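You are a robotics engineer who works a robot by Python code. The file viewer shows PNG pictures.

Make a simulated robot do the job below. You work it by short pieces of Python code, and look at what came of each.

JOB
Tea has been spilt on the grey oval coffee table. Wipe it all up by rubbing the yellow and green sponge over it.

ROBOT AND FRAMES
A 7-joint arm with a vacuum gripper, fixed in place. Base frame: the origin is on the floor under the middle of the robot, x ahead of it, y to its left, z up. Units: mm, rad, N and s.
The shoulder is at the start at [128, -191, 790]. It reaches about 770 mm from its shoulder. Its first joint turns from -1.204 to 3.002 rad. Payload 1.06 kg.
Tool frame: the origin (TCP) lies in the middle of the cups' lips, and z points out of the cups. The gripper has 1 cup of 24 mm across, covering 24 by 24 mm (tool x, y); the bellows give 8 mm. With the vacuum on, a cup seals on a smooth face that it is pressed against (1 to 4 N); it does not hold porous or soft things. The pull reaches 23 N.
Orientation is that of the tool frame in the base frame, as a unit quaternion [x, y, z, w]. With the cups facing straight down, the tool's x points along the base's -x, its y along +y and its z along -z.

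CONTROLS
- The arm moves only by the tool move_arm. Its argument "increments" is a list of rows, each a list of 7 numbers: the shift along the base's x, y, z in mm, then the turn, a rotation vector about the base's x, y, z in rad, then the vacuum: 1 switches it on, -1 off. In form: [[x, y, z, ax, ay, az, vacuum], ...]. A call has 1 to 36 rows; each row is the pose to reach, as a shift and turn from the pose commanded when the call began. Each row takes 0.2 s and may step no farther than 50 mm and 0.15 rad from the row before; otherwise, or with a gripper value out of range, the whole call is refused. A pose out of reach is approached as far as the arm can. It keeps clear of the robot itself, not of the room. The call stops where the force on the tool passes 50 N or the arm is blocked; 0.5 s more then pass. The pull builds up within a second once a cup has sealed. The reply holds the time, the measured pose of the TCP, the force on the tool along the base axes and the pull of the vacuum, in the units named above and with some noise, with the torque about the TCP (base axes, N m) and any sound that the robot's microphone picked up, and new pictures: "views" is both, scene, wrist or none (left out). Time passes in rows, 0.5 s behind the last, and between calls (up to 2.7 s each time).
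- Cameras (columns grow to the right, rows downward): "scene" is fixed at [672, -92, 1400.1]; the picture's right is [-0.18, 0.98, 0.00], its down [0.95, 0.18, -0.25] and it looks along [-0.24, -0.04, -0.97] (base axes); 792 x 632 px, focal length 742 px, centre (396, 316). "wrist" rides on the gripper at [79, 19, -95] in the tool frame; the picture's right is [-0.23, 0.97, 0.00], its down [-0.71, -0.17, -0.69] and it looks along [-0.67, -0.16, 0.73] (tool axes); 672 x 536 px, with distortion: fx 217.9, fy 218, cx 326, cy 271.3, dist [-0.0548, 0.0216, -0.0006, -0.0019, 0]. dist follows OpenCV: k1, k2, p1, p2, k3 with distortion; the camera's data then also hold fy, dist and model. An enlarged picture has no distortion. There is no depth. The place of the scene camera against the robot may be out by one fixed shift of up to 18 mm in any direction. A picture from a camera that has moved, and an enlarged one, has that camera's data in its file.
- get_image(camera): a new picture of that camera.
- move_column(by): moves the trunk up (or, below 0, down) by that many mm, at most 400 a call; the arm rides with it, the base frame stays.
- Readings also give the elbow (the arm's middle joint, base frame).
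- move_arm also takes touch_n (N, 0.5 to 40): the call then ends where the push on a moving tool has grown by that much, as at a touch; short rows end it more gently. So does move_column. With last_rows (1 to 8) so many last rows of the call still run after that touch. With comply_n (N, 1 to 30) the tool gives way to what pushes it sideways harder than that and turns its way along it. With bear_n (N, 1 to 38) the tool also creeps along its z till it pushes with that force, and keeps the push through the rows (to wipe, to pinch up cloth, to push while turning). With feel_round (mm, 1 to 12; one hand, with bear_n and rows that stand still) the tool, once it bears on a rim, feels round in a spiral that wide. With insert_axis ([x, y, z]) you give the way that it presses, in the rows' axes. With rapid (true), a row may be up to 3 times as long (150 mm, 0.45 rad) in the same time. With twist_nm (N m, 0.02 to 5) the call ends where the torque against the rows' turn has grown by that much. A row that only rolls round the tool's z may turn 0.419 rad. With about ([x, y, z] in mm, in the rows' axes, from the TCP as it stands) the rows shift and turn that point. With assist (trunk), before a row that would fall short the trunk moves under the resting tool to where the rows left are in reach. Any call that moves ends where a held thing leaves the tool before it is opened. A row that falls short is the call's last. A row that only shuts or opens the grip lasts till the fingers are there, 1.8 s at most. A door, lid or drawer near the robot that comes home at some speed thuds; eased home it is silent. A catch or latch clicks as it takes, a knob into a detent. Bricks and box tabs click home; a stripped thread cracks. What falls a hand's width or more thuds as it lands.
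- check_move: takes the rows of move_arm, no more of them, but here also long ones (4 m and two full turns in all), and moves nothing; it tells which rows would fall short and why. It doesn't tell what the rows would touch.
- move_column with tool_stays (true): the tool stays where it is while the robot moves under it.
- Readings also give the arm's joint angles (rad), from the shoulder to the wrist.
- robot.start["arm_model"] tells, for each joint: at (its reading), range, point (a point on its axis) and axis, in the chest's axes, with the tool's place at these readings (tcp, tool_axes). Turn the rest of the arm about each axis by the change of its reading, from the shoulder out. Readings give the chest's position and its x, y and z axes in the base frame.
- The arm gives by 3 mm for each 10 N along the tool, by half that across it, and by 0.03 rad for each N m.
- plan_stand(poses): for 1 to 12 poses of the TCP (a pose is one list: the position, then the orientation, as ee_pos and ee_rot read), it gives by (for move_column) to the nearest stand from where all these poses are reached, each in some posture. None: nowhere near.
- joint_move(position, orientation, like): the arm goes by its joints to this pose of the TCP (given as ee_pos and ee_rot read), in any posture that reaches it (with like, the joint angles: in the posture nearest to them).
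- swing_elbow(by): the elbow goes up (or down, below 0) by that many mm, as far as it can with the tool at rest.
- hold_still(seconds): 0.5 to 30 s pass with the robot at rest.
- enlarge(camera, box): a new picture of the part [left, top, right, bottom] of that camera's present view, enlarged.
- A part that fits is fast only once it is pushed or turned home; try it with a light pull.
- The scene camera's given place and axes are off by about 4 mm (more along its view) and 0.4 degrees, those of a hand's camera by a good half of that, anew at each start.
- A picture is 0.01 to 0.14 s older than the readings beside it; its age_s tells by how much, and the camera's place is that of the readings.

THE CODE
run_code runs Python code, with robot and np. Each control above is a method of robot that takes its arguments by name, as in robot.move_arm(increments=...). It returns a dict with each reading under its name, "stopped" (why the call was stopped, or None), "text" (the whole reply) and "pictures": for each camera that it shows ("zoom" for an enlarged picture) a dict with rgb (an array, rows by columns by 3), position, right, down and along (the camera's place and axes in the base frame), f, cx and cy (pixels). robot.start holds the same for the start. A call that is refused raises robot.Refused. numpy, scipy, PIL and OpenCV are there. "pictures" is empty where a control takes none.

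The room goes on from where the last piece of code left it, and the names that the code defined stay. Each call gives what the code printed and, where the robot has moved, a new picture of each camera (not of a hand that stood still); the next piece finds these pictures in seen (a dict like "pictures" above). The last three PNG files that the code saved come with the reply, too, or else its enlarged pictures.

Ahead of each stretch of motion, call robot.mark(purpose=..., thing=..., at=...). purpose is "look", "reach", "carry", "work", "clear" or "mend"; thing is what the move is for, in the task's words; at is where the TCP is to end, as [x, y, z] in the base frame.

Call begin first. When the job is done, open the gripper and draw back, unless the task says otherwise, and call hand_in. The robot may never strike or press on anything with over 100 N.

Request:
begin()

```text
The code runs in /workdir/runs/start0.
clock: 0.0
ee_pos: [374.7, 133.4, 817.5]
ee_rot: [0.0, 1.0, -0.001, 0.0]
contact_force: [-0.3, 0.2, -1.0]
torque: [0.0, -0.06, 0.02]
pull: 0.0
joint angles: [2.7, -0.091, -1.121, 1.754, 2.002, -1.892, 1.993]
elbow: [404.0, -138.3, 901.9]
trunk travel left (down, up): [-91.0, 401.0]
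chest position: [112.7, 0.2, 803.6]
chest axes: [[0.7054, -0.0001, -0.7088], [0.0002, 1.0, 0.0], [0.7088, -0.0001, 0.7054]]
at 0 s; pictures: scene, wrist
```

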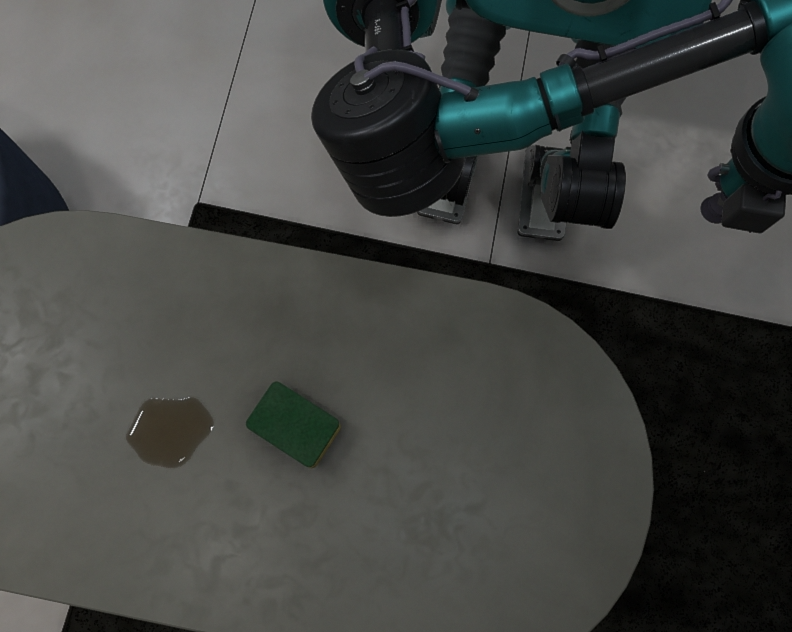

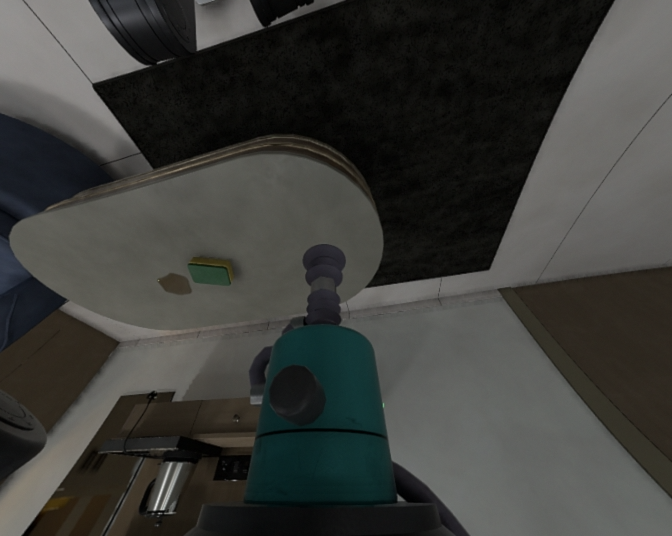

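```python
print(robot.start.keys())
print(robot.start['text'])
for k,p in robot.start['pictures'].items():
    print(k,{a:b for a,b in p.items() if a!='rgb'})
print(robot.start['arm_model'])
z1=robot.enlarge(camera='scene',box=[100,330,380,530])
z2=robot.enlarge(camera='wrist',box=[140,230,260,326])
for z in (z1,z2):
    print({a:b for a,b in z['pictures']['zoom'].items() if a!='rgb'}, z['pictures']['zoom']['rgb'].shape)
```

```text
dict_keys(['stopped', 'text', 'clock', 'ee_pos', 'ee_rot', 'contact_force', 'torque', 'pull', 'joint angles', 'elbow', 'trunk travel left (down, up)', 'chest position', 'chest axes', 'pictures', 'arm_model'])
clock: 0.0
ee_pos: [374.7, 133.4, 817.5]
ee_rot: [0.0, 1.0, -0.001, 0.0]
contact_force: [-0.3, 0.2, -1.0]
torque: [0.0, -0.06, 0.02]
pull: 0.0
joint angles: [2.7, -0.091, -1.121, 1.754, 2.002, -1.892, 1.993]
elbow: [404.0, -138.3, 901.9]
trunk travel left (down, up): [-91.0, 401.0]
chest position: [112.7, 0.2, 803.6]
chest axes: [[0.7054, -0.0001, -0.7088], [0.0002, 1.0, 0.0], [0.7088, -0.0001, 0.7054]]
scene {'position': array([ 672. ,  -92. , 1400.1]), 'right': array([-0.1809,  0.9835,  0.    ]), 'down': array([ 0.9526,  0.1752, -0.2489]), 'along': array([-0.2448, -0.045 , -0.9685]), 'f': 741.6, 'cx': 396.0, 'cy': 316.0, 'age_s': 0.1}
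wrist {'position': array([296.8, 153.4, 913.4]), 'right': array([ 2.353e-01,  9.719e-01, -9.000e-04]), 'down': array([ 0.7079, -0.1708,  0.6853]), 'along': array([ 0.6659, -0.1619, -0.7283]), 'f': 217.9, 'cx': 326.0, 'cy': 271.3, 'fy': 218.0, 'dist': array([-0.0548,  0.0216, -0.0006, -0.0019,  0.    ]), 'model': 'radial', 'age_s': 0.09}
{'at': [2.69915, -0.09041, -1.1212, 1.75458, 2.00242, -1.89159, 1.99317], 'range': [[-1.15192, 2.96706], [-0.40143, 2.56563], [-2.56563, 2.56563], [0.03491, 2.51327], [-2.86234, 2.86234], [-2.00713, 2.00713], [-3.00197, 3.00197]], 'point': [[20.0, -124.4, 0.0], [20.0, -191.4, 0.0], [58.6, -183.2, 81.4], [136.3, -138.4, 274.7], [101.7, -54.1, 295.9], [45.6, 134.1, 324.1], [84.6, 134.1, 285.3]], 'axis': [[0.0, -1.0, 0.0], [0.9037, 0.0, -0.4281], [0.4264, 0.0903, 0.9], [-0.7971, -0.4328, 0.421], [-0.4983, 0.8654, -0.0538], [0.6433, 0.4106, 0.6463], [0.7088, -0.0002, -0.7054]], 'slides': [False, False, False, False, False, False, False], 'tcp': [175.3, 134.1, 195.0], 'tool_axes': [[-0.7054, -0.0007, -0.7088], [-0.0004, 1.0, -0.0006], [0.7088, -0.0002, -0.7054]]}
{'position': array([ 672. ,  -92. , 1400.1]), 'right': array([-0.1809,  0.9835,  0.    ]), 'down': array([ 0.9526,  0.1752, -0.2489]), 'along': array([-0.2448, -0.045 , -0.9685]), 'f': 2097.7, 'cx': 837.3, 'cy': -6.5, 'age_s': 0.1} (632, 792, 3)
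{'position': array([296.8, 153.4, 913.4]), 'right': array([ 2.353e-01,  9.719e-01, -9.000e-04]), 'down': array([ 0.7079, -0.1708,  0.6853]), 'along': array([ 0.6659, -0.1619, -0.7283]), 'f': 1174.1, 'cx': 1028.5, 'cy': 230.9, 'age_s': 0.09} (538, 672, 3)
at 0 s; pictures: 002_zoom.png, 003_zoom.png
```

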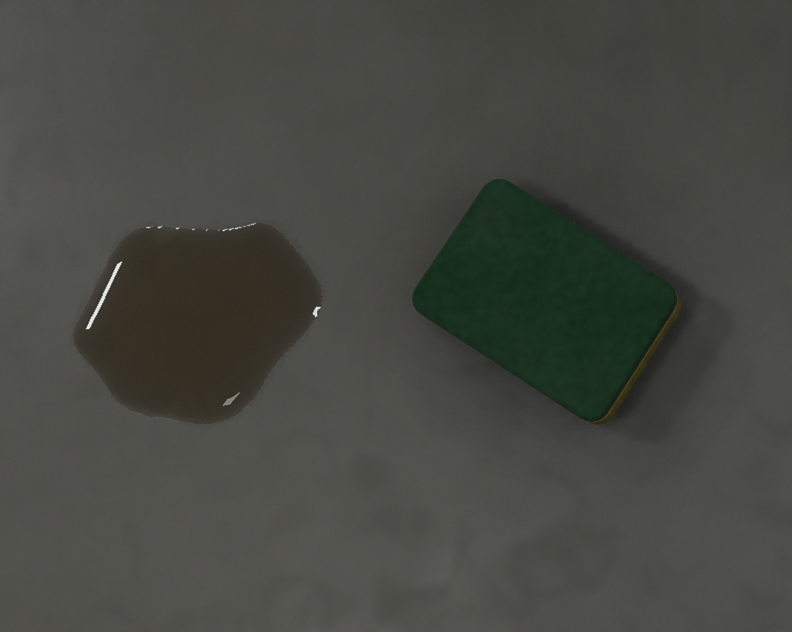

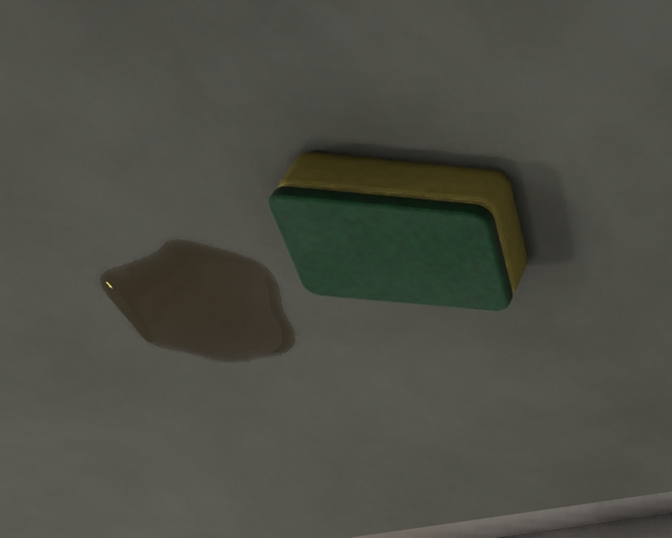

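```python
def ray(p,u,v):
    d=p['along']+p['right']*(u-p['cx'])/p['f']+p['down']*(v-p['cy'])/p.get('fy',p['f'])
    return np.array(p['position'],float),d/np.linalg.norm(d)
def tri(r1,r2):
    A=np.zeros((3,3));b=np.zeros(3)
    for o,d in (r1,r2):
        M=np.eye(3)-np.outer(d,d);A+=M;b+=M@o
    X=np.linalg.solve(A,b)
    return X,[np.linalg.norm(np.cross(X-o,d)) for o,d in (r1,r2)]
def onz(p,u,v,z):
    o,d=ray(p,u,v);return o+d*(z-o[2])/d[2]
S=z1['pictures']['zoom'];W=z2['pictures']['zoom']
for a,b in [((495,172),(266,189)),((684,293),(491,205)),((603,428),(515,312)),((407,302),(306,294)),((74,340),(99,279))]:
    print(tri(ray(S,*a),ray(W,*b)))
from PIL import Image
Image.fromarray(np.clip(robot.start['pictures']['scene']['rgb']*1.8,0,255).astype(np.uint8)).save('s.png')
z3=robot.enlarge(camera='wrist',box=[0,100,400,400])
Image.fromarray(np.clip(z3['pictures']['zoom']['rgb']*1.8,0,255).astype(np.uint8)).save('w.png')
```

```text
(array([ 552.94877198, -261.33569073,  517.71861087]), [np.float64(0.8261682362224081), np.float64(0.8261682362224365)])
(array([ 588.33129369, -172.28429626,  513.31580452]), [np.float64(1.1174468028646973), np.float64(1.1174468028647302)])
(array([ 649.27342242, -193.247842  ,  520.61520045]), [np.float64(1.2508613300739946), np.float64(1.2508613300737865)])
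(array([ 613.7022386 , -284.42355362,  521.04990064]), [np.float64(1.1525503283186236), np.float64(1.1525503283187104)])
(array([ 640.76741605, -452.77337485,  451.93334129]), [np.float64(14.103088441541315), np.float64(14.103088441541239)])
at 0 s; pictures: s.png, w.png
```

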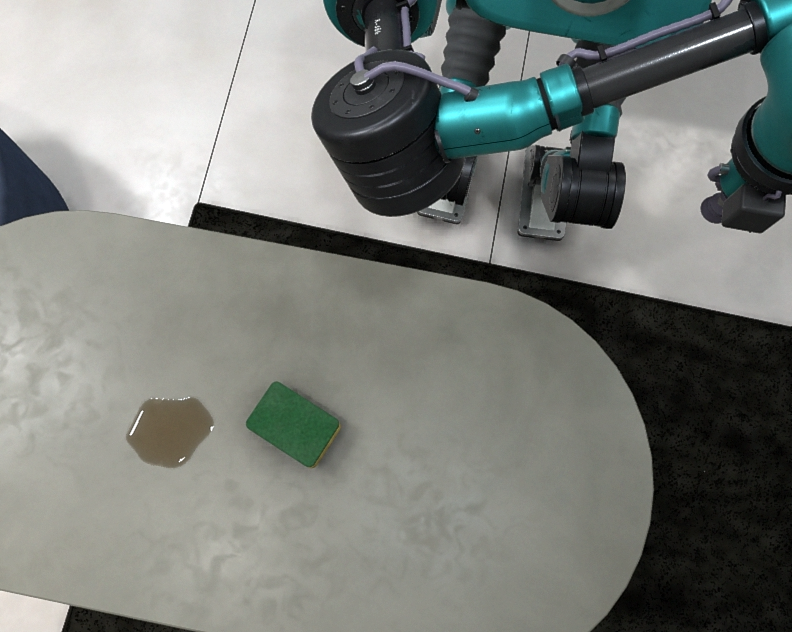

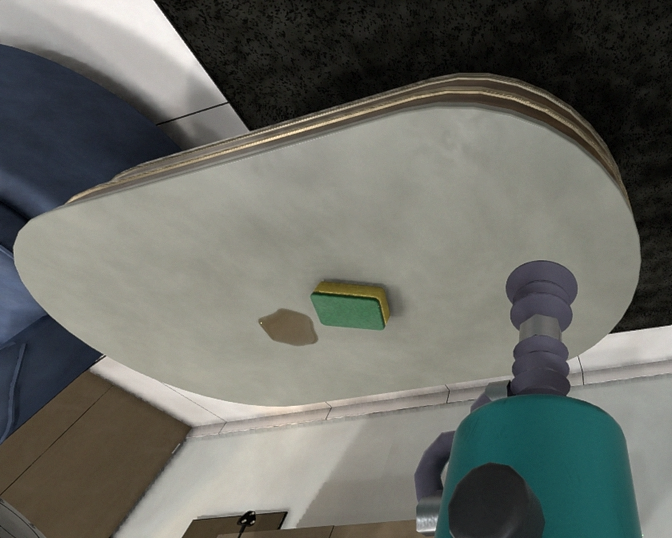

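```python
import cv2
def puddle_mask(p):
    im=cv2.GaussianBlur(p['rgb'].astype(np.float32),(0,0),1.5)
    r,g,b=im[...,0],im[...,1],im[...,2]
    m=((r-g>3)&(r-b>10)).astype(np.uint8)
    return m
m=puddle_mask(S)
cs,_=cv2.findContours(m,cv2.RETR_EXTERNAL,cv2.CHAIN_APPROX_NONE)
cS=max(cs,key=cv2.contourArea)[:,0,:]
m2=puddle_mask(W); m2[:225]=0; m2[:,400:]=0
cs,_=cv2.findContours(m2,cv2.RETR_EXTERNAL,cv2.CHAIN_APPROX_NONE)
cW=max(cs,key=cv2.contourArea)[:,0,:]
for z in (470,480,490,500):
    P=np.array([onz(S,u,v,z) for u,v in cS]);Q=np.array([onz(W,u,v,z) for u,v in cW])
    print(z,P.min(0),P.max(0),Q.min(0),Q.max(0))
p0=np.array(robot.start['ee_pos'])
for yaw in (0,-0.5,-0.9):
  rows=[list(np.array(t)-p0)+[0,0,yaw,-1] for t in ([601,-228,600],[601,-228,510],[570,-450,510],[640,-450,510],[640,-300,510],[530,-300,510],[530,-450,510])]
  print(yaw,robot.check_move(increments=rows)['text'])
```

```text
470 [ 588.00832459 -436.87201285  470.        ] [ 677.11387075 -334.88016054  470.        ] [ 603.43815707 -452.62725107  470.        ] [ 694.9811398  -348.43211735  470.        ]
480 [ 588.91136379 -433.16411033  480.        ] [ 677.05888881 -332.2688267   480.        ] [ 596.52254685 -438.95951875  480.        ] [ 686.00096073 -337.11429783  480.        ]
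490 [ 589.81440298 -429.45620782  490.        ] [ 677.00390686 -329.65749286  490.        ] [ 589.60693663 -425.29178643  490.        ] [ 677.02078167 -325.79647832  490.        ]
500 [ 590.71744218 -425.7483053   500.        ] [ 676.94892492 -327.04615902  500.        ] [ 582.69132641 -411.62405411  500.        ] [ 668.0406026 -314.4786588  500.       ]
0 every row is in reach
-0.5 every row is in reach
-0.9 every row is in reach
at 0 s; pictures: scene, wrist
```

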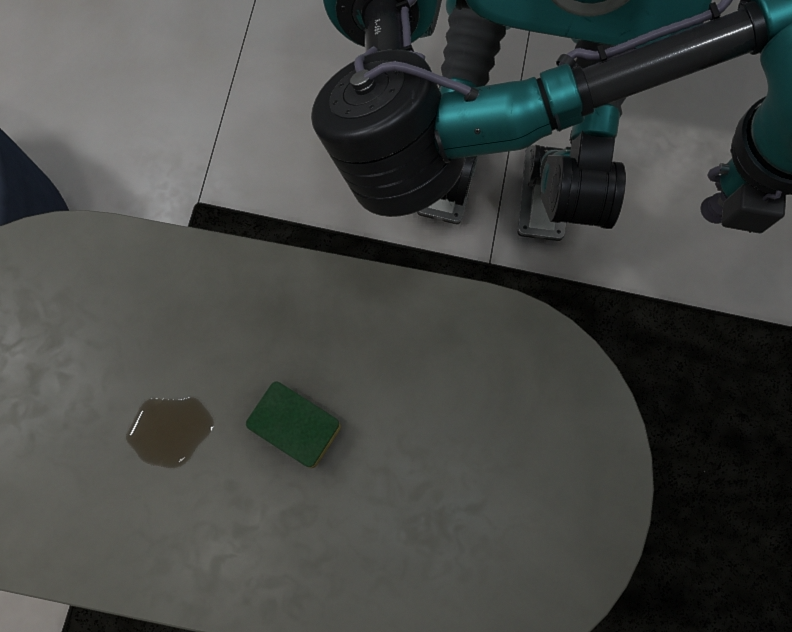

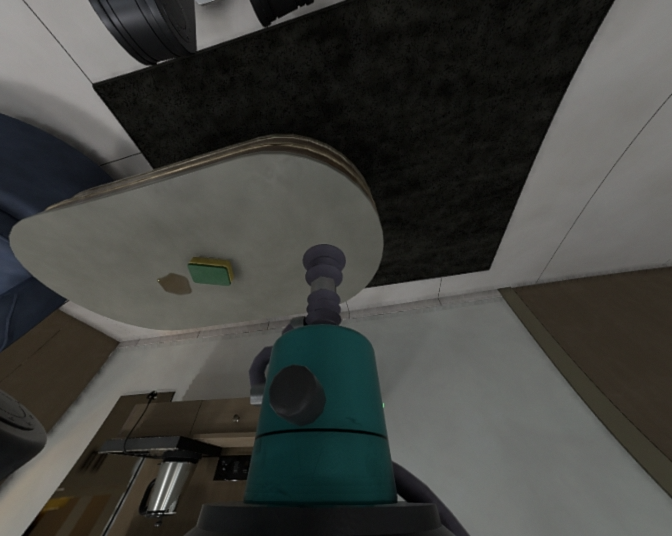

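```python
rows=[list(np.array(t)-p0)+[0,0,0,-1] for t in ([601,-228,570],[601,-228,505],[570,-470,505],[700,-470,505],[700,-290,505],[560,-290,505])]
print(robot.check_move(increments=rows)['text'])
def ease(n):
    t=np.arange(1,n+1)/n
    return t*t*(3-2*t)
tgt=np.array([601,-228,565.])
d=tgt-p0
n=18
s=ease(n)
rows=[]
for si in s:
    # quadratic bezier so that it arrives from above
    c=np.array([d[0]*0.95,d[1]*0.95,d[2]*0.5])
    q=2*si*(1-si)*c+si*si*d
    rows.append([*q,0,0,0,-1])
st=np.linalg.norm(np.diff(np.vstack([[0,0,0],np.array(rows)[:,:3]]),axis=0),axis=1);print(st.round(1))
ck=robot.check_move(increments=rows)['text'];print(ck)
if st.max()<50 and 'every row' in ck:
    robot.mark(purpose='reach',thing='yellow and green sponge',at=[601,-228,518])
    r=robot.move_arm(increments=rows,views='both')
    print(r['text'])
```

```text
would fall short: row 4, 5 (row 4: the arm is stretched; short by 59.0 mm and 0.0 rad; another posture of the arm reaches the last pose; with assist the robot looks for a place from which the rows are in reach)
[ 7.5 21.1 32.2 40.4 45.8 48.5 48.7 46.9 43.4 38.9 33.7 28.5 23.4 18.8
 14.6 10.6  6.6  2.3]
every row is in reach
clock: 4.0
ee_pos: [601.3, -226.8, 563.0]
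ee_rot: [0.0, 1.0, -0.001, 0.0]
contact_force: [0.7, 0.2, 0.1]
torque: [-0.02, 0.0, -0.01]
pull: 0.1
joint angles: [2.222, 0.796, -1.527, 1.679, 1.471, -1.529, 0.883]
elbow: [353.6, -387.6, 760.8]
joints allow a turn about the tool's z of: [2.094, -3.84]
trunk travel left (down, up): [-91.0, 401.0]
chest position: [112.8, -0.1, 805.6]
chest axes: [[0.7062, 0.0, -0.708], [0.0, 1.0, 0.0], [0.708, 0.0, 0.7062]]
at 4 s; pictures: scene, wrist
```

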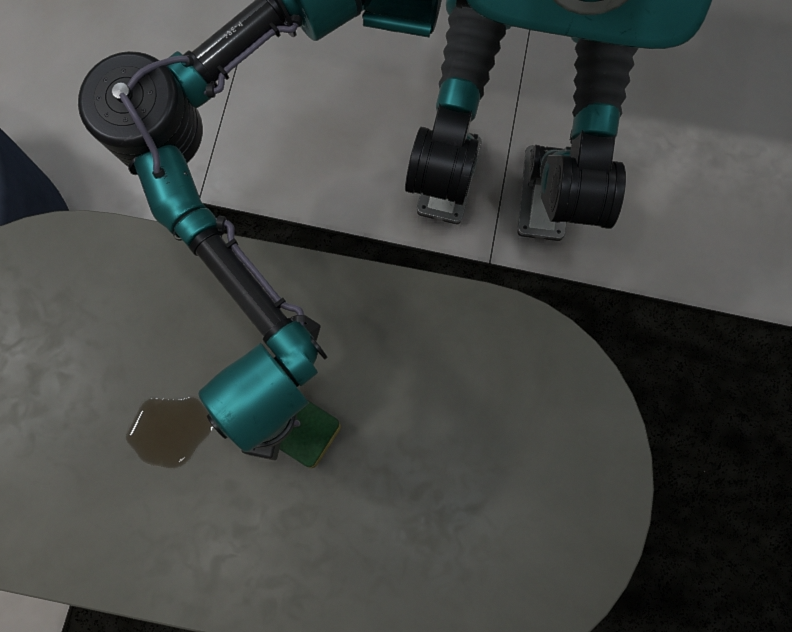

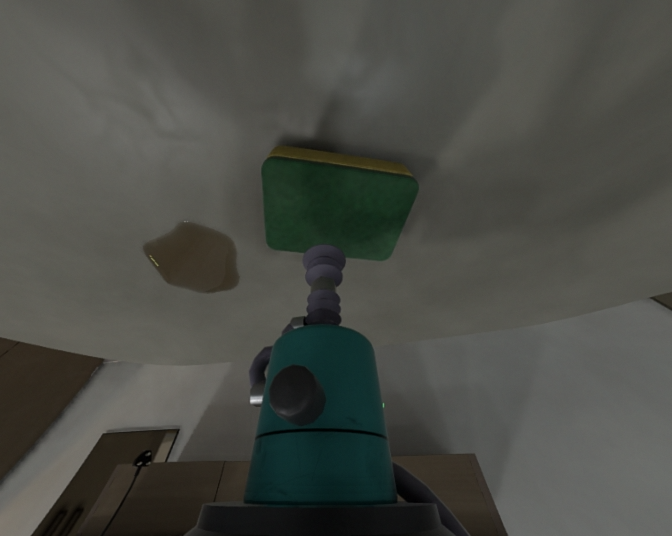

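```python
z4=robot.enlarge(camera='wrist',box=[120,90,440,346]);W2=z4['pictures']['zoom']
print({a:b for a,b in W2.items() if a!='rgb'})
pc=np.array([601,-228,565.])
for x in (640,660,680,700):
    for y in (-340,-380,-410,-440):
        t=robot.check_move(increments=[list(np.array([x,y,505])-pc)+[0,0,0,-1]])['text']
        print(x,y,t[:110])
print(robot.plan_stand(poses=[[x,y,505,0,1,0,0] for x,y in ((601,-228),(680,-440),(680,-320),(580,-440))])['text'])
```

```text
{'position': array([ 522.2, -209.5,  659.5]), 'right': array([ 2.351e-01,  9.720e-01, -3.000e-04]), 'down': array([ 0.709 , -0.1712,  0.6841]), 'along': array([ 0.6649, -0.161 , -0.7293]), 'f': 442.6, 'cx': 430.9, 'cy': 380.9, 'age_s': 0.096}
640 -340 every row is in reach
640 -380 every row is in reach
640 -410 every row is in reach
640 -440 every row is in reach
660 -340 every row is in reach
660 -380 every row is in reach
660 -410 every row is in reach
660 -440 every row is in reach
680 -340 every row is in reach
680 -380 every row is in reach
680 -410 would fall short: row 1 (row 1: the arm is stretched; short by 9.0 mm and 0.0 rad; the last pose is in reach w
680 -440 would fall short: row 1 (row 1: the arm is stretched; short by 25.0 mm and 0.0 rad; the last pose is in reach 
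700 -340 would fall short: row 1 (row 1: the arm is stretched; short by 6.0 mm and 0.0 rad; the last pose is in reach w
700 -380 would fall short: row 1 (row 1: the arm is stretched; short by 20.0 mm and 0.0 rad; the last pose is in reach 
700 -410 would fall short: row 1 (row 1: the arm is stretched; short by 32.0 mm and 0.0 rad; no clear posture reaches t
700 -440 would fall short: row 1 (row 1: the arm is stretched; short by 47.0 mm and 0.0 rad; no clear posture reaches t
by: None
at 4 s; pictures: scene, wrist, 013_zoom.png
```

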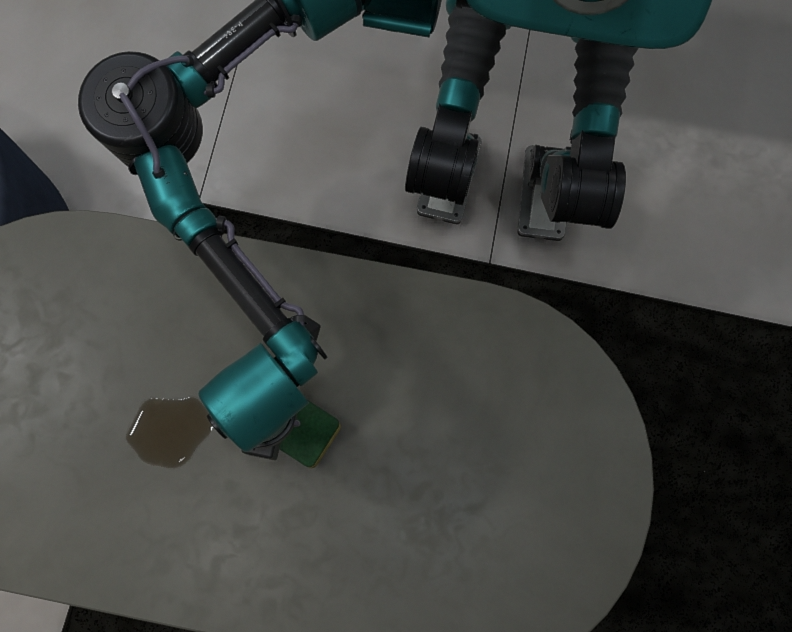

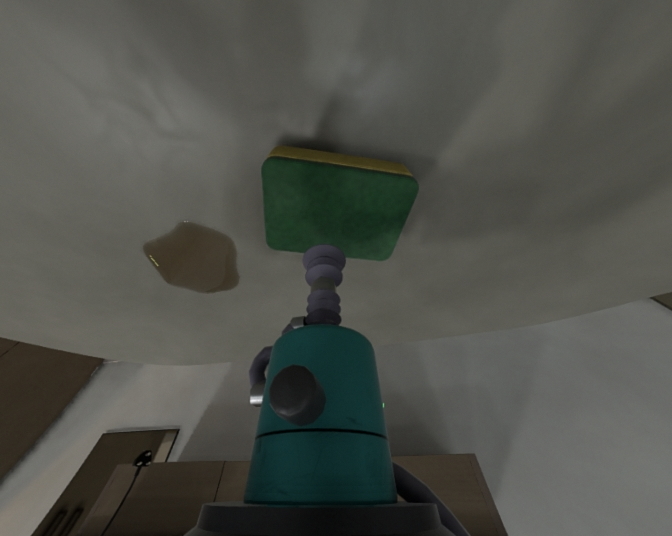

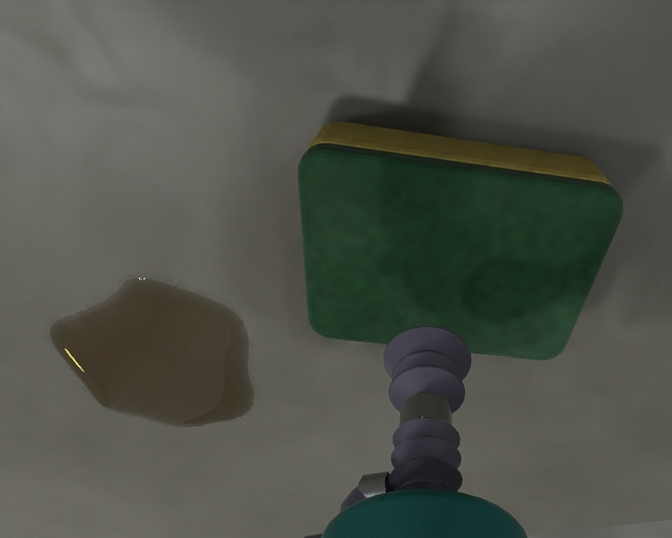

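```python
cs_=[(495,172),(684,293),(603,428),(407,302)]
cw_=[(266,189),(491,205),(515,312),(306,294)]
cw2=[(296,144),(631,188),(560,362),(310,335)]
for a,b,c in zip(cs_,cw_,cw2):
    print(tri(ray(S,*a),ray(W2,*c))[0].round(1),tri(ray(W,*b),ray(W2,*c))[0].round(1),onz(W2,*c,518).round(1),onz(S,*a,518).round(1))
m3=puddle_mask(W2); m3[:,280:]=0
cs,_=cv2.findContours(m3,cv2.RETR_EXTERNAL,cv2.CHAIN_APPROX_NONE)
cW2=max(cs,key=cv2.contourArea)[:,0,:]
for z in (480,485,490,495):
    P=np.array([onz(S,u,v,z) for u,v in cS]);Q=np.array([onz(W2,u,v,z) for u,v in cW2])
    print(z,P.min(0).round(1),P.max(0).round(1),Q.min(0).round(1),Q.max(0).round(1))
def proj(p,X):
    X=np.asarray(X,float)-p['position']
    x=X@p['right']/(X@p['along']);y=X@p['down']/(X@p['along'])
    if 'dist' in p:
        k1,k2,p1,p2,k3=p['dist'];r2=x*x+y*y;k=1+k1*r2+k2*r2*r2+k3*r2**3
        x,y=x*k+2*p1*x*y+p2*(r2+2*x*x),y*k+p1*(r2+2*y*y)+2*p2*x*y
    return np.stack([p['cx']+p['f']*x,p['cy']+p.get('fy',p['f'])*y],-1)
def ortho(p,z,x0=520,x1=740,y0=-500,y1=-150,sc=2.5,gain=1.8):
    xs=np.arange(x0,x1,1/sc);ys=np.arange(y0,y1,1/sc)
    X,Y=np.meshgrid(xs,ys,indexing='ij')
    uv=proj(p,np.stack([X,Y,np.full_like(X,z)],-1)).astype(np.float32)
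    im=cv2.remap(p['rgb'],uv[...,0],uv[...,1],cv2.INTER_LINEAR)
    im=np.clip(im*gain,0,255).astype(np.uint8)
    for x in range(int(np.ceil(x0/50)*50),x1,50):
        for y in range(int(np.ceil(y0/50)*50),y1,50):
            c=(int((y-y0)*sc),int((x-x0)*sc))
            cv2.drawMarker(im,c,(255,0,0),cv2.MARKER_CROSS,6,1)
            cv2.putText(im,f'{x},{y}',(c[0]+3,c[1]-3),0,0.3,(255,255,0))
    return im
Image.fromarray(np.vstack([ortho(S,488),ortho(W2,488)])).save('o.png')
```

```text
[ 551.5 -262.4  506.2] [ 549.1 -254.5  523.8] [ 549.8 -256.7  518. ] [ 552.4 -261.9  518. ]
[ 585.5 -167.8  526.2] [ 582.4 -163.1  523.6] [ 585.8 -160.9  518. ] [ 588.  -172.7  518. ]
[ 647.6 -190.1  525.8] [ 644.7 -186.8  526.9] [ 653.4 -185.3  518. ] [ 648.4 -194.5  518. ]
[ 613.7 -283.3  519.8] [ 610.  -277.6  526.3] [ 615.4 -281.8  518. ] [ 612.7 -285.9  518. ]
480 [ 588.9 -433.2  480. ] [ 677.1 -332.3  480. ] [ 591.5 -441.1  480. ] [ 688.9 -330.5  480. ]
485 [ 589.4 -431.3  485. ] [ 677. -331.  485.] [ 589.6 -434.6  485. ] [ 684.3 -327.1  485. ]
490 [ 589.8 -429.5  490. ] [ 677.  -329.7  490. ] [ 587.6 -428.2  490. ] [ 679.6 -323.8  490. ]
495 [ 590.3 -427.6  495. ] [ 677.  -328.4  495. ] [ 585.7 -421.7  495. ] [ 675.  -320.4  495. ]
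at 4 s; pictures: o.png
```

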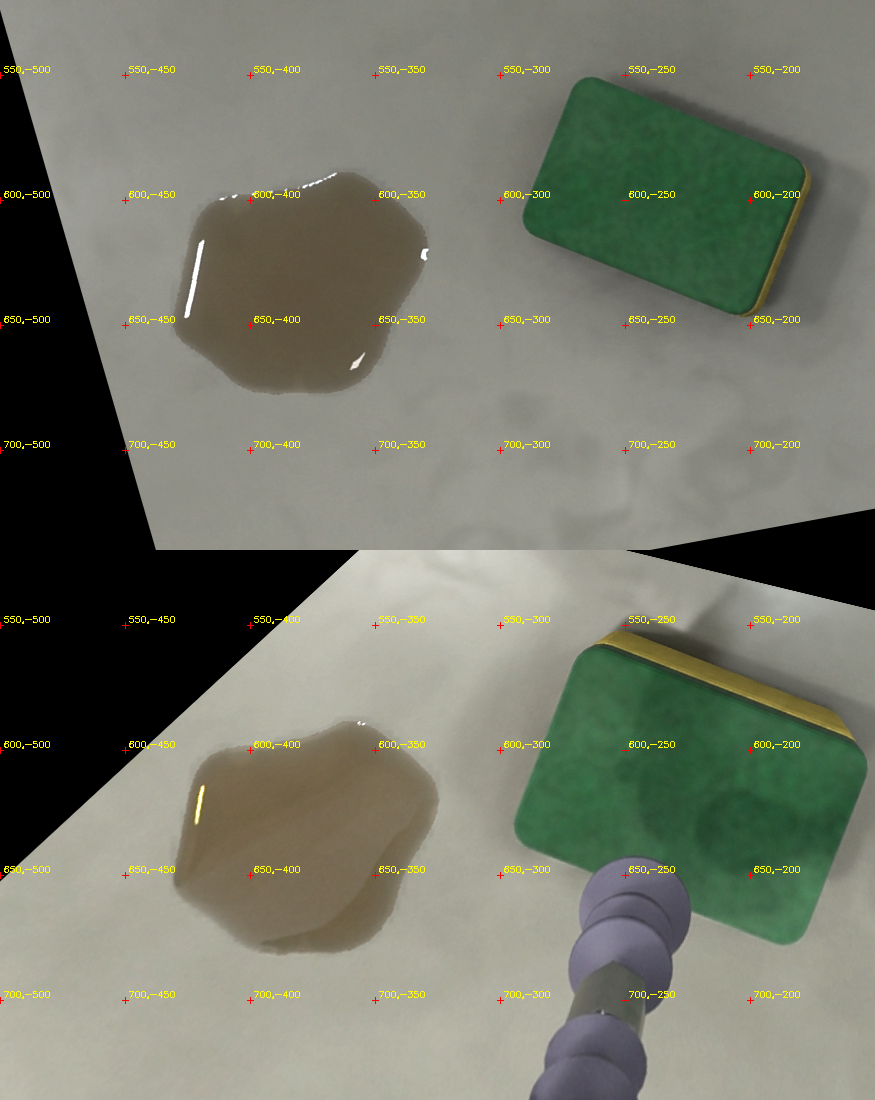

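```python
robot.mark(purpose='reach',thing='yellow and green sponge',at=[597,-221,522])
rows=[[-2,3,-8],[-4,5.5,-18],[-4.3,6.3,-28],[-4.3,6.3,-34],[-4.3,6.3,-38],[-4.3,6.3,-42],[-4.3,6.3,-46],[-4.3,6.3,-50],[-4.3,6.3,-54],[-4.3,6.3,-58]]
r=robot.move_arm(increments=[q+[0,0,0,-1] for q in rows],touch_n=4,views='both')
print(r['text'])
```

```text
clock: 6.8
ee_pos: [597.9, -220.8, 525.5]
ee_rot: [0.0, 1.0, -0.001, 0.001]
contact_force: [-0.8, -0.5, 3.5]
torque: [0.01, -0.01, -0.02]
pull: 0.1
joint angles: [2.143, 0.778, -1.545, 1.67, 1.405, -1.463, 0.899]
elbow: [358.0, -382.9, 741.4]
joints allow a turn about the tool's z of: [2.094, -3.84]
trunk travel left (down, up): [-93.0, 400.0]
chest position: [112.6, -0.1, 805.7]
chest axes: [[0.7064, 0.0, -0.7078], [0.0, 1.0, -0.0001], [0.7078, 0.0, 0.7064]]
stopped in row 8: the force on the tool changed by as much as was asked; the commanded pose now lies on the row's line, as far along as the tool got
at 7 s; pictures: scene, wrist
```

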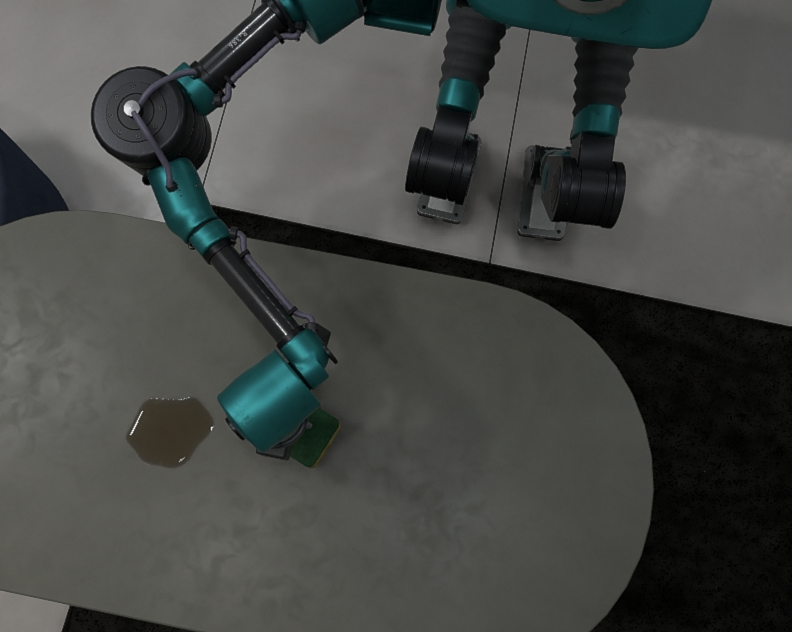

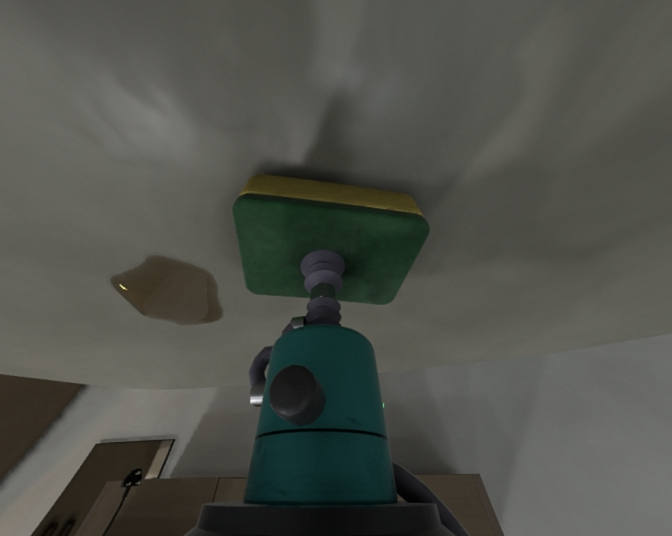

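```python
ref=seen['wrist']
robot.mark(purpose='work',thing='yellow and green sponge',at=[603,-255,522])
rows=[[0,0,0],[0,0,0],[0.3,-1.5,0],[1,-6,0],[2.2,-14,0],[3.7,-24,0],[5,-34,0]]
r=robot.move_arm(increments=[q+[0,0,0,-1] for q in rows],bear_n=8,views='both')
print(r['text'])
```

```text
clock: 8.6
ee_pos: [600.8, -252.8, 519.6]
ee_rot: [-0.002, 1.0, 0.001, 0.0]
contact_force: [-0.3, 3.0, 6.6]
torque: [0.02, 0.04, 0.03]
pull: 0.0
joint angles: [2.126, 0.822, -1.532, 1.625, 1.407, -1.447, 0.808]
elbow: [347.9, -394.7, 742.4]
joints allow a turn about the tool's z of: [2.269, -3.665]
trunk travel left (down, up): [-93.0, 400.0]
chest position: [112.5, 0.2, 805.7]
chest axes: [[0.7065, -0.0002, -0.7077], [0.0, 1.0, -0.0003], [0.7077, 0.0003, 0.7065]]
at 9 s; pictures: scene, wrist
```

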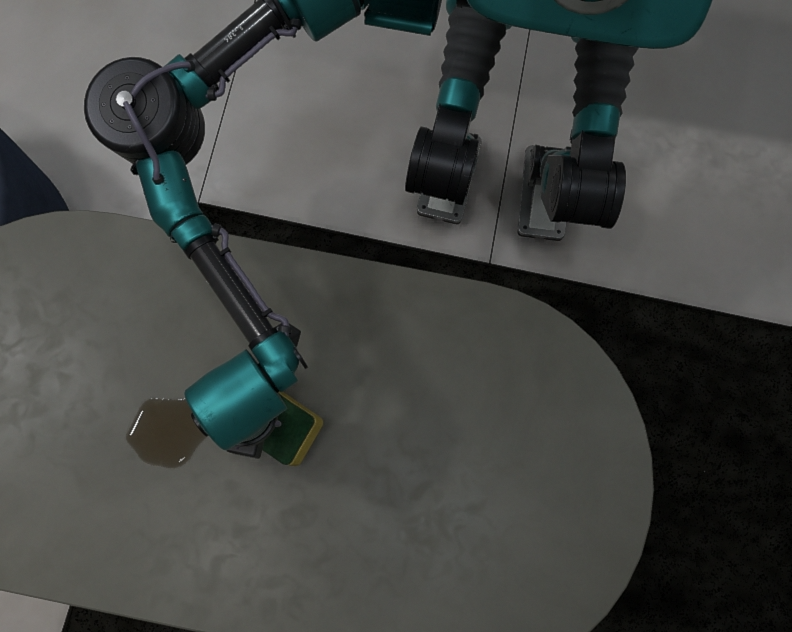

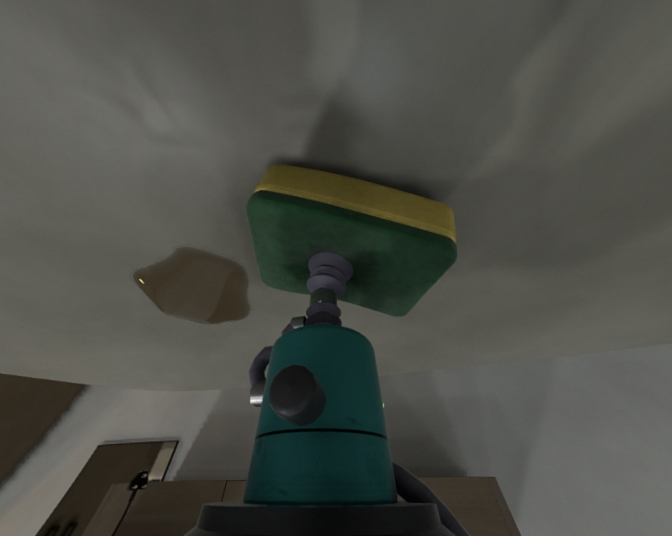

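```python
a=robot.enlarge(camera='wrist',box=[220,130,480,338]);W3=a['pictures']['zoom']
b=robot.enlarge(camera='scene',box=[200,360,360,488]);S3=b['pictures']['zoom']
def sv(p,n,g=1.8): Image.fromarray(np.clip(p['rgb']*g,0,255).astype(np.uint8)).save(n)
sv(W3,'w.png');sv(S3,'s.png')
print({a:b for a,b in W3.items() if a!='rgb'})
```

```text
{'position': array([ 522.8, -234.9,  614.6]), 'right': array([0.2334, 0.9724, 0.0018]), 'down': array([ 0.7083, -0.1713,  0.6848]), 'along': array([ 0.6662, -0.1585, -0.7287]), 'f': 544.9, 'cx': 271.3, 'cy': 365.6, 'age_s': 0.067}
at 9 s; pictures: w.png, s.png
```

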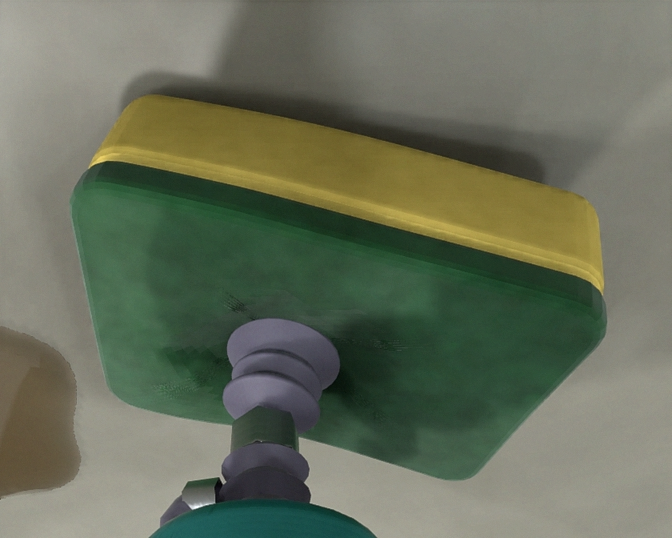

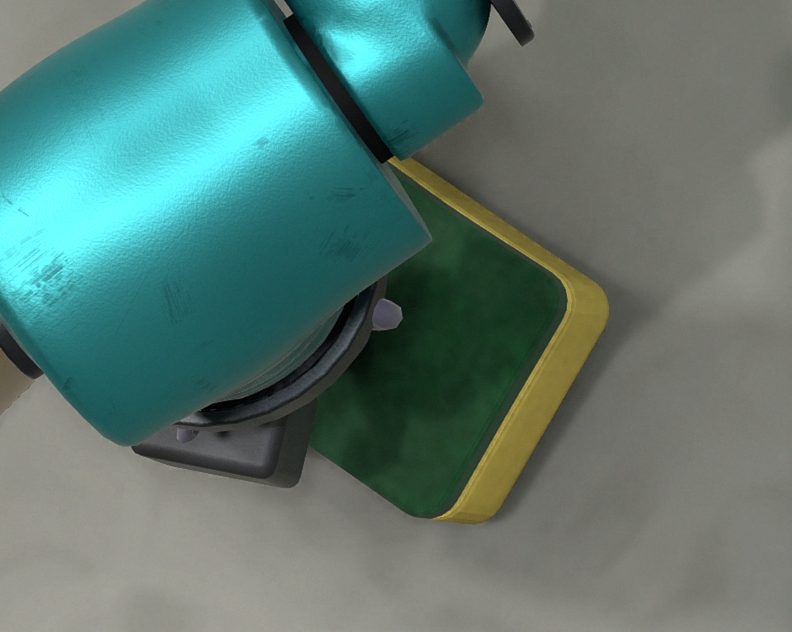

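```python
from scipy.optimize import least_squares
from scipy.spatial.transform import Rotation as Rot
def sponge_pose(p,uv,c0):
    L,Wd=97/2,66/2
    obj=np.array([[-Wd,-L,0],[-Wd,L,0],[Wd,L,0],[Wd,-L,0]])
    def f(x):
        return (proj(p,Rot.from_rotvec(x[3:]).apply(obj)+x[:3])-np.array(uv)).ravel()
    s=least_squares(f,[*c0,0,0,-0.36])
    R=Rot.from_rotvec(s.x[3:])
    print('centre',s.x[:3].round(1),'rotvec deg',np.degrees(s.x[3:]).round(1),'res',np.abs(s.fun).max().round(1));print((R.apply(obj)+s.x[:3]).round(1))
sponge_pose(W2,cw2,[597,-221,525])
sponge_pose(ref,[(231,192),(434,217),(390,305),(248,293)],[597,-221,525])
sponge_pose(W3,[(68,172),(618,315),(462,488),(112,398)],[597,-250,525])
print(tri(ray(W3,618,315),ray(S3,568,288)),tri(ray(W3,462,488),ray(S3,430,530)))
```

```text
centre [ 596.3 -220.7  526. ] rotvec deg [  0.9  -1.7 -20.4] res 0.5
[[ 548.5 -254.7  524.2]
 [ 582.3 -163.8  526.1]
 [ 644.1 -186.8  527.8]
 [ 610.3 -277.7  525.9]]
centre [ 596.8 -220.   525.8] rotvec deg [ -0.2  -2.6 -20.8] res 1.3
[[ 548.7 -253.6  524.1]
 [ 583.2 -162.9  524.5]
 [ 644.8 -186.4  527.5]
 [ 610.3 -277.1  527.1]]
centre [ 603.3 -246.8  527.5] rotvec deg [ 13.7   5.4 -21.4] res 4.1
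[[ 554.7 -279.   521.6]
 [ 590.8 -191.4  542.4]
 [ 652.  -214.5  533.4]
 [ 615.9 -302.1  512.7]]
(array([ 589.81573888, -197.61597   ,  546.76409957]), [np.float64(4.4994980762132935), np.float64(4.499498076213268)]) (array([ 650.82979685, -218.72498968,  534.72473161]), [np.float64(4.063613342082325), np.float64(4.063613342082342)])
at 9 s; pictures: none, as the robot has not moved
```

```python
g=robot.get_image(camera='wrist');print(g['text'],g.keys())
a=robot.enlarge(camera='wrist',box=[275,240,385,328]);sv(a['pictures']['zoom'],'w.png',2.2)
im=np.hstack([cv2.resize(x['rgb'][230:335,285:370],None,fx=4,fy=4,interpolation=cv2.INTER_CUBIC) for x in (robot.start['pictures']['wrist'],ref,g['pictures']['wrist'])])
Image.fromarray(np.clip(im*2.2,0,255).astype(np.uint8)).save('c.png')
```

```text
taken dict_keys(['stopped', 'text', 'taken', 'pictures'])
at 9 s; pictures: w.png, c.png
```

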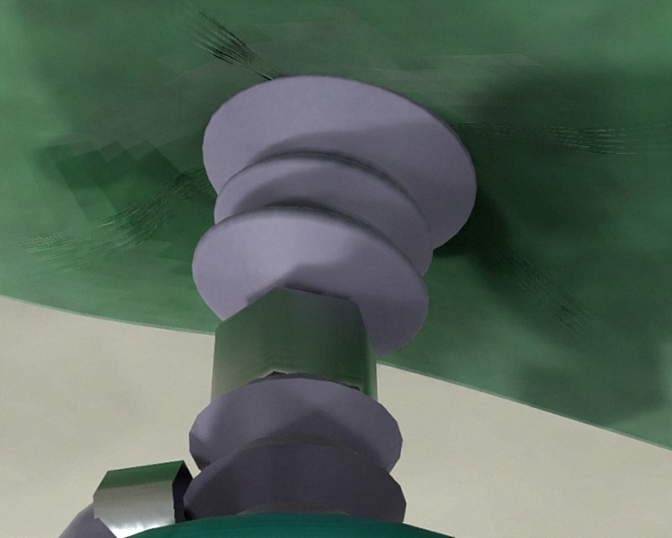

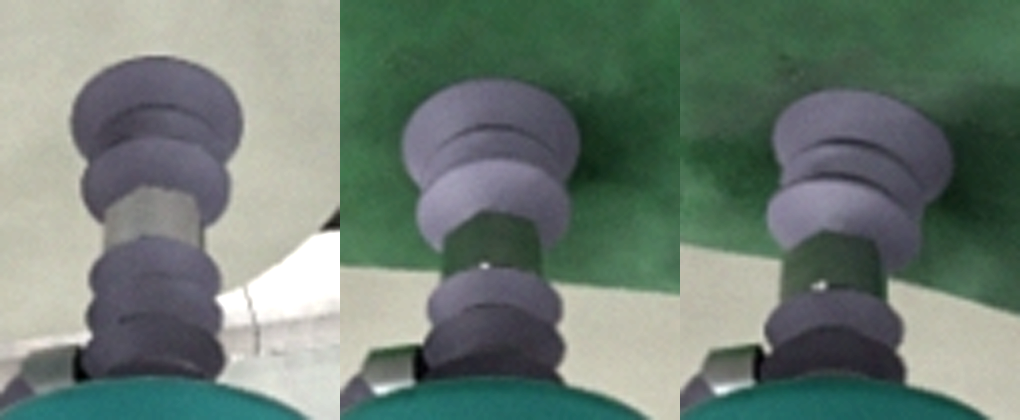

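```python
cmd=np.array([601.7,-255.7]);yaw=0.0
def trap(n,k=3):
    v=np.ones(n)
    for i in range(k):
        v[i]=v[n-1-i]=(i+1)/(k+1)
    return np.cumsum(v)/v.sum()
def sm(t):
    t=np.clip(t,0,1);return t*t*(3-2*t)
s=trap(19)
end=np.array([611,-415.])
rows=[[(end[0]-cmd[0])*sm(si/0.6),(end[1]-cmd[1])*si,0,0,0,0.40*sm(si/0.35),-1] for si in s]
print(np.abs(np.diff(np.array(rows)[:,5])).max(),robot.check_move(increments=rows)['text'])
robot.mark(purpose='work',thing='spilt tea',at=[611,-415,523])
r=robot.move_arm(increments=rows,bear_n=4.5,views='both');print(r['text'])
cmd=end;yaw=0.40
```

```text
0.10545736151603496 every row is in reach
clock: 12.7
ee_pos: [608.9, -414.3, 500.6]
ee_rot: [-0.199, 0.98, 0.002, 0.0]
contact_force: [-0.9, 0.2, 0.4]
torque: [0.0, -0.01, 0.0]
pull: 0.0
joint angles: [2.07, 0.929, -1.471, 1.241, 1.454, -1.393, -0.087]
elbow: [323.9, -415.9, 737.7]
joints allow a turn about the tool's z of: [3.142, -2.793]
trunk travel left (down, up): [-93.0, 400.0]
chest position: [112.8, -0.2, 805.6]
chest axes: [[0.7062, 0.0001, -0.708], [0.0, 1.0, 0.0001], [0.708, 0.0, 0.7062]]
at 13 s; pictures: scene, wrist
```

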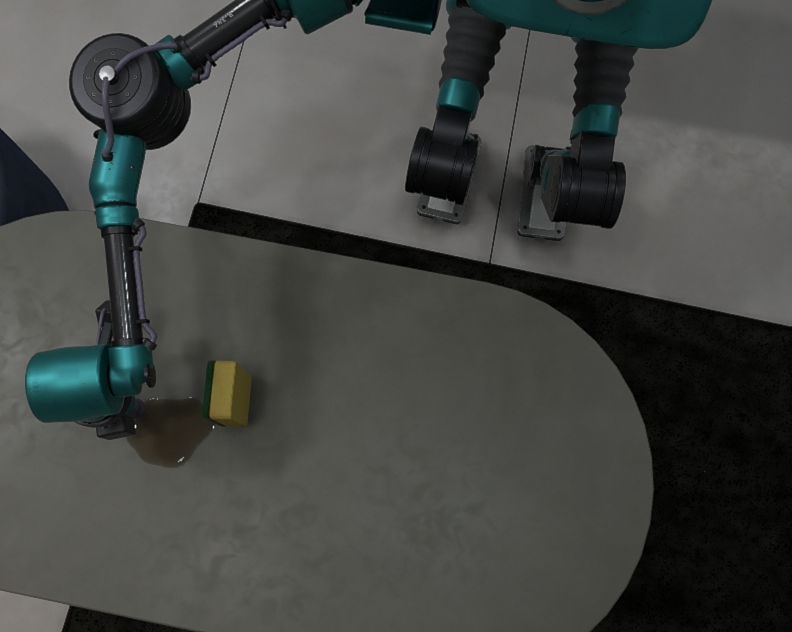

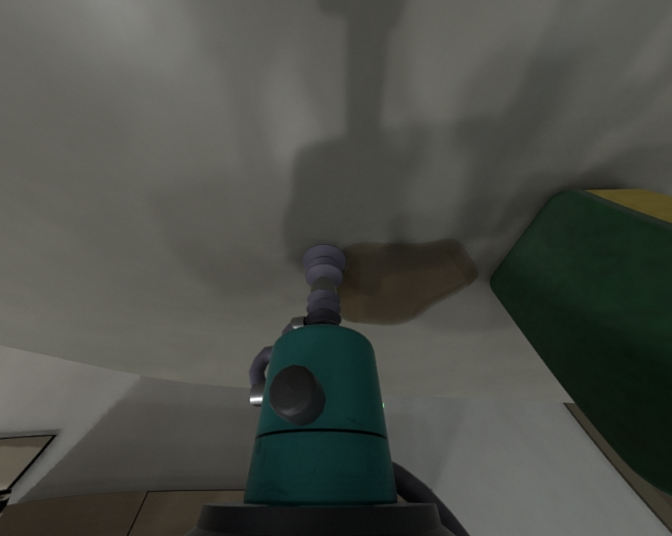

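```python
a=robot.enlarge(camera='wrist',box=[300,140,672,536]);W4=a['pictures']['zoom']
b=robot.enlarge(camera='scene',box=[110,340,280,476]);S4=b['pictures']['zoom']
sv(W4,'w.png');sv(S4,'s.png')
print({a:b for a,b in W4.items() if a!='rgb'})
```

```text
{'position': array([ 532.2, -428. ,  595.7]), 'right': array([-0.1627,  0.9866,  0.0033]), 'down': array([0.7181, 0.1161, 0.6862]), 'along': array([ 0.6767,  0.114 , -0.7274]), 'f': 285.8, 'cx': 169.6, 'cy': 178.1, 'age_s': 0.089}
at 13 s; pictures: w.png, s.png
```

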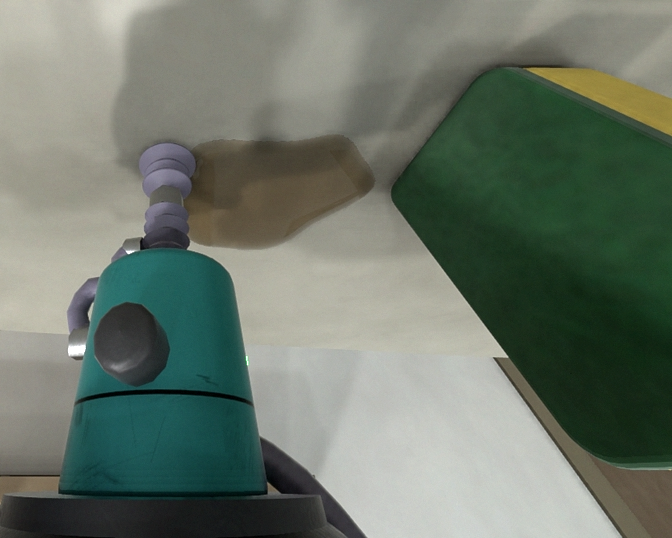

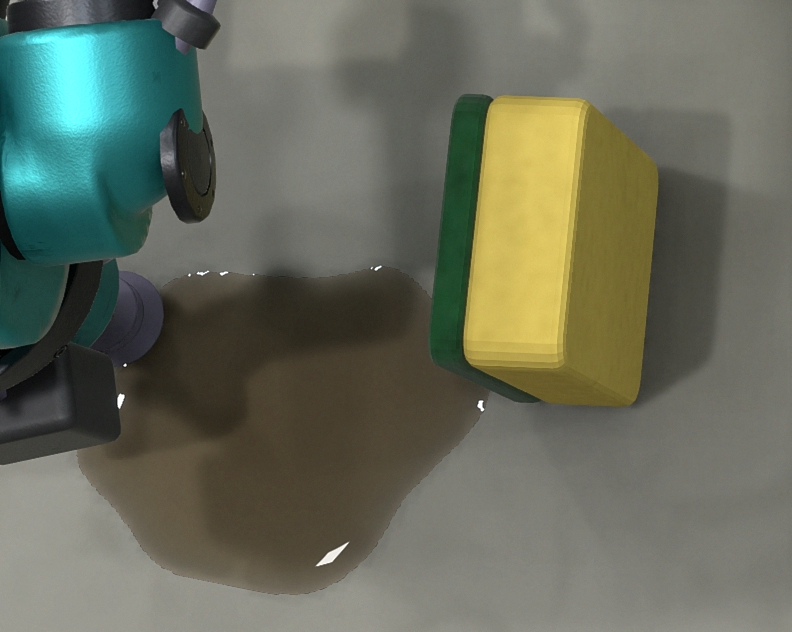

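```python
print('cup by scene',onz(S4,119,317,500.6))
for z in (492,496,500):
    print(z,'bottom yellow',onz(S4,661,163,z).round(1),onz(S4,638,409,z).round(1),'green bottom wrist',onz(W4,494,58,z).round(1),onz(W4,385,192,z).round(1))
for z in (585,590,595):
    print(z,[onz(S4,*q,z).round(1) for q in ((588,97),(566,370),(455,93),(428,362))])
Q=np.array([onz(W2,u,v,495) for u,v in cW2])
for z in (492,495,498):
    print(z,onz(W4,375,182,z).round(1),onz(W4,340,135,z).round(1),onz(W4,240,248,z).round(1))
print(robot.start['arm_model']['point'])
```

```text
cup by scene [ 615.48854247 -423.94529196  500.6       ]
492 bottom yellow [ 549.1 -296.   492. ] [ 613.7 -287.   492. ] green bottom wrist [ 551.7 -306.6  492. ] [ 620.5 -298.6  492. ]
496 bottom yellow [ 549.6 -295.1  496. ] [ 613.9 -286.1  496. ] green bottom wrist [ 550.9 -311.3  496. ] [ 617.1 -303.5  496. ]
500 bottom yellow [ 550.1 -294.2  500. ] [ 614.2 -285.3  500. ] green bottom wrist [ 550.2 -315.9  500. ] [ 613.7 -308.5  500. ]
585 [array([ 549.2, -296. ,  585. ]), array([ 613.8, -285.8,  585. ]), array([ 554. , -327.7,  585. ]), array([ 617.9, -318.3,  585. ])]
590 [array([ 549.9, -294.8,  590. ]), array([ 614.2, -284.6,  590. ]), array([ 554.7, -326.3,  590. ]), array([ 618.2, -316.9,  590. ])]
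595 [array([ 550.7, -293.5,  595. ]), array([ 614.5, -283.4,  595. ]), array([ 555.5, -324.8,  595. ]), array([ 618.5, -315.5,  595. ])]
492 [ 614.7 -308.5  492. ] [ 591.2 -342.3  492. ] [ 682.9 -356.5  492. ]
495 [ 612.3 -312.   495. ] [ 589.5 -344.8  495. ] [ 678.6 -358.5  495. ]
498 [ 610.  -315.4  498. ] [ 587.8 -347.3  498. ] [ 674.2 -360.6  498. ]
[[20.0, -124.4, 0.0], [20.0, -191.4, 0.0], [58.6, -183.2, 81.4], [136.3, -138.4, 274.7], [101.7, -54.1, 295.9], [45.6, 134.1, 324.1], [84.6, 134.1, 285.3]]
at 13 s; pictures: none, as the robot has not moved
```

```python
from scipy.interpolate import PchipInterpolator
cur=np.array(r['ee_pos'])
wp=np.array([cur,[607,-412,516],[598,-388,555],[586,-348,573],[583,-328,575],[580,-306,579],[577,-284,581]])
tt=[0,2,4,6,8,10.5,14]
P=PchipInterpolator(tt,wp)(np.arange(1,15))
rows=[[*(q-cur),0,0,0,-1] for q in P]
print(P.round(0),robot.check_move(increments=rows)['text'])
robot.mark(purpose='mend',thing='yellow and green sponge',at=[577,-284,581])
r=robot.move_arm(increments=rows,views='both');print(r['text'])
```

```text
[[ 608. -414.  506.]
 [ 607. -412.  516.]
 [ 603. -403.  535.]
 [ 598. -388.  555.]
 [ 591. -368.  567.]
 [ 586. -348.  573.]
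 [ 584. -337.  574.]
 [ 583. -328.  575.]
 [ 582. -319.  577.]
 [ 581. -310.  578.]
 [ 580. -302.  579.]
 [ 579. -295.  580.]
 [ 578. -289.  581.]
 [ 577. -284.  581.]] every row is in reach
clock: 15.8
ee_pos: [580.9, -283.5, 580.5]
ee_rot: [-0.201, 0.98, 0.002, 0.001]
contact_force: [0.3, 1.2, 0.0]
torque: [0.0, 0.0, -0.01]
pull: 0.0
joint angles: [2.183, 0.955, -1.424, 1.759, 1.475, -1.592, 0.393]
elbow: [321.0, -421.6, 763.2]
joints allow a turn about the tool's z of: [2.618, -3.316]
trunk travel left (down, up): [-93.0, 400.0]
chest position: [113.0, 0.0, 805.3]
chest axes: [[0.706, -0.0001, -0.7082], [0.0, 1.0, -0.0001], [0.7082, 0.0, 0.706]]
at 16 s; pictures: scene, wrist
```

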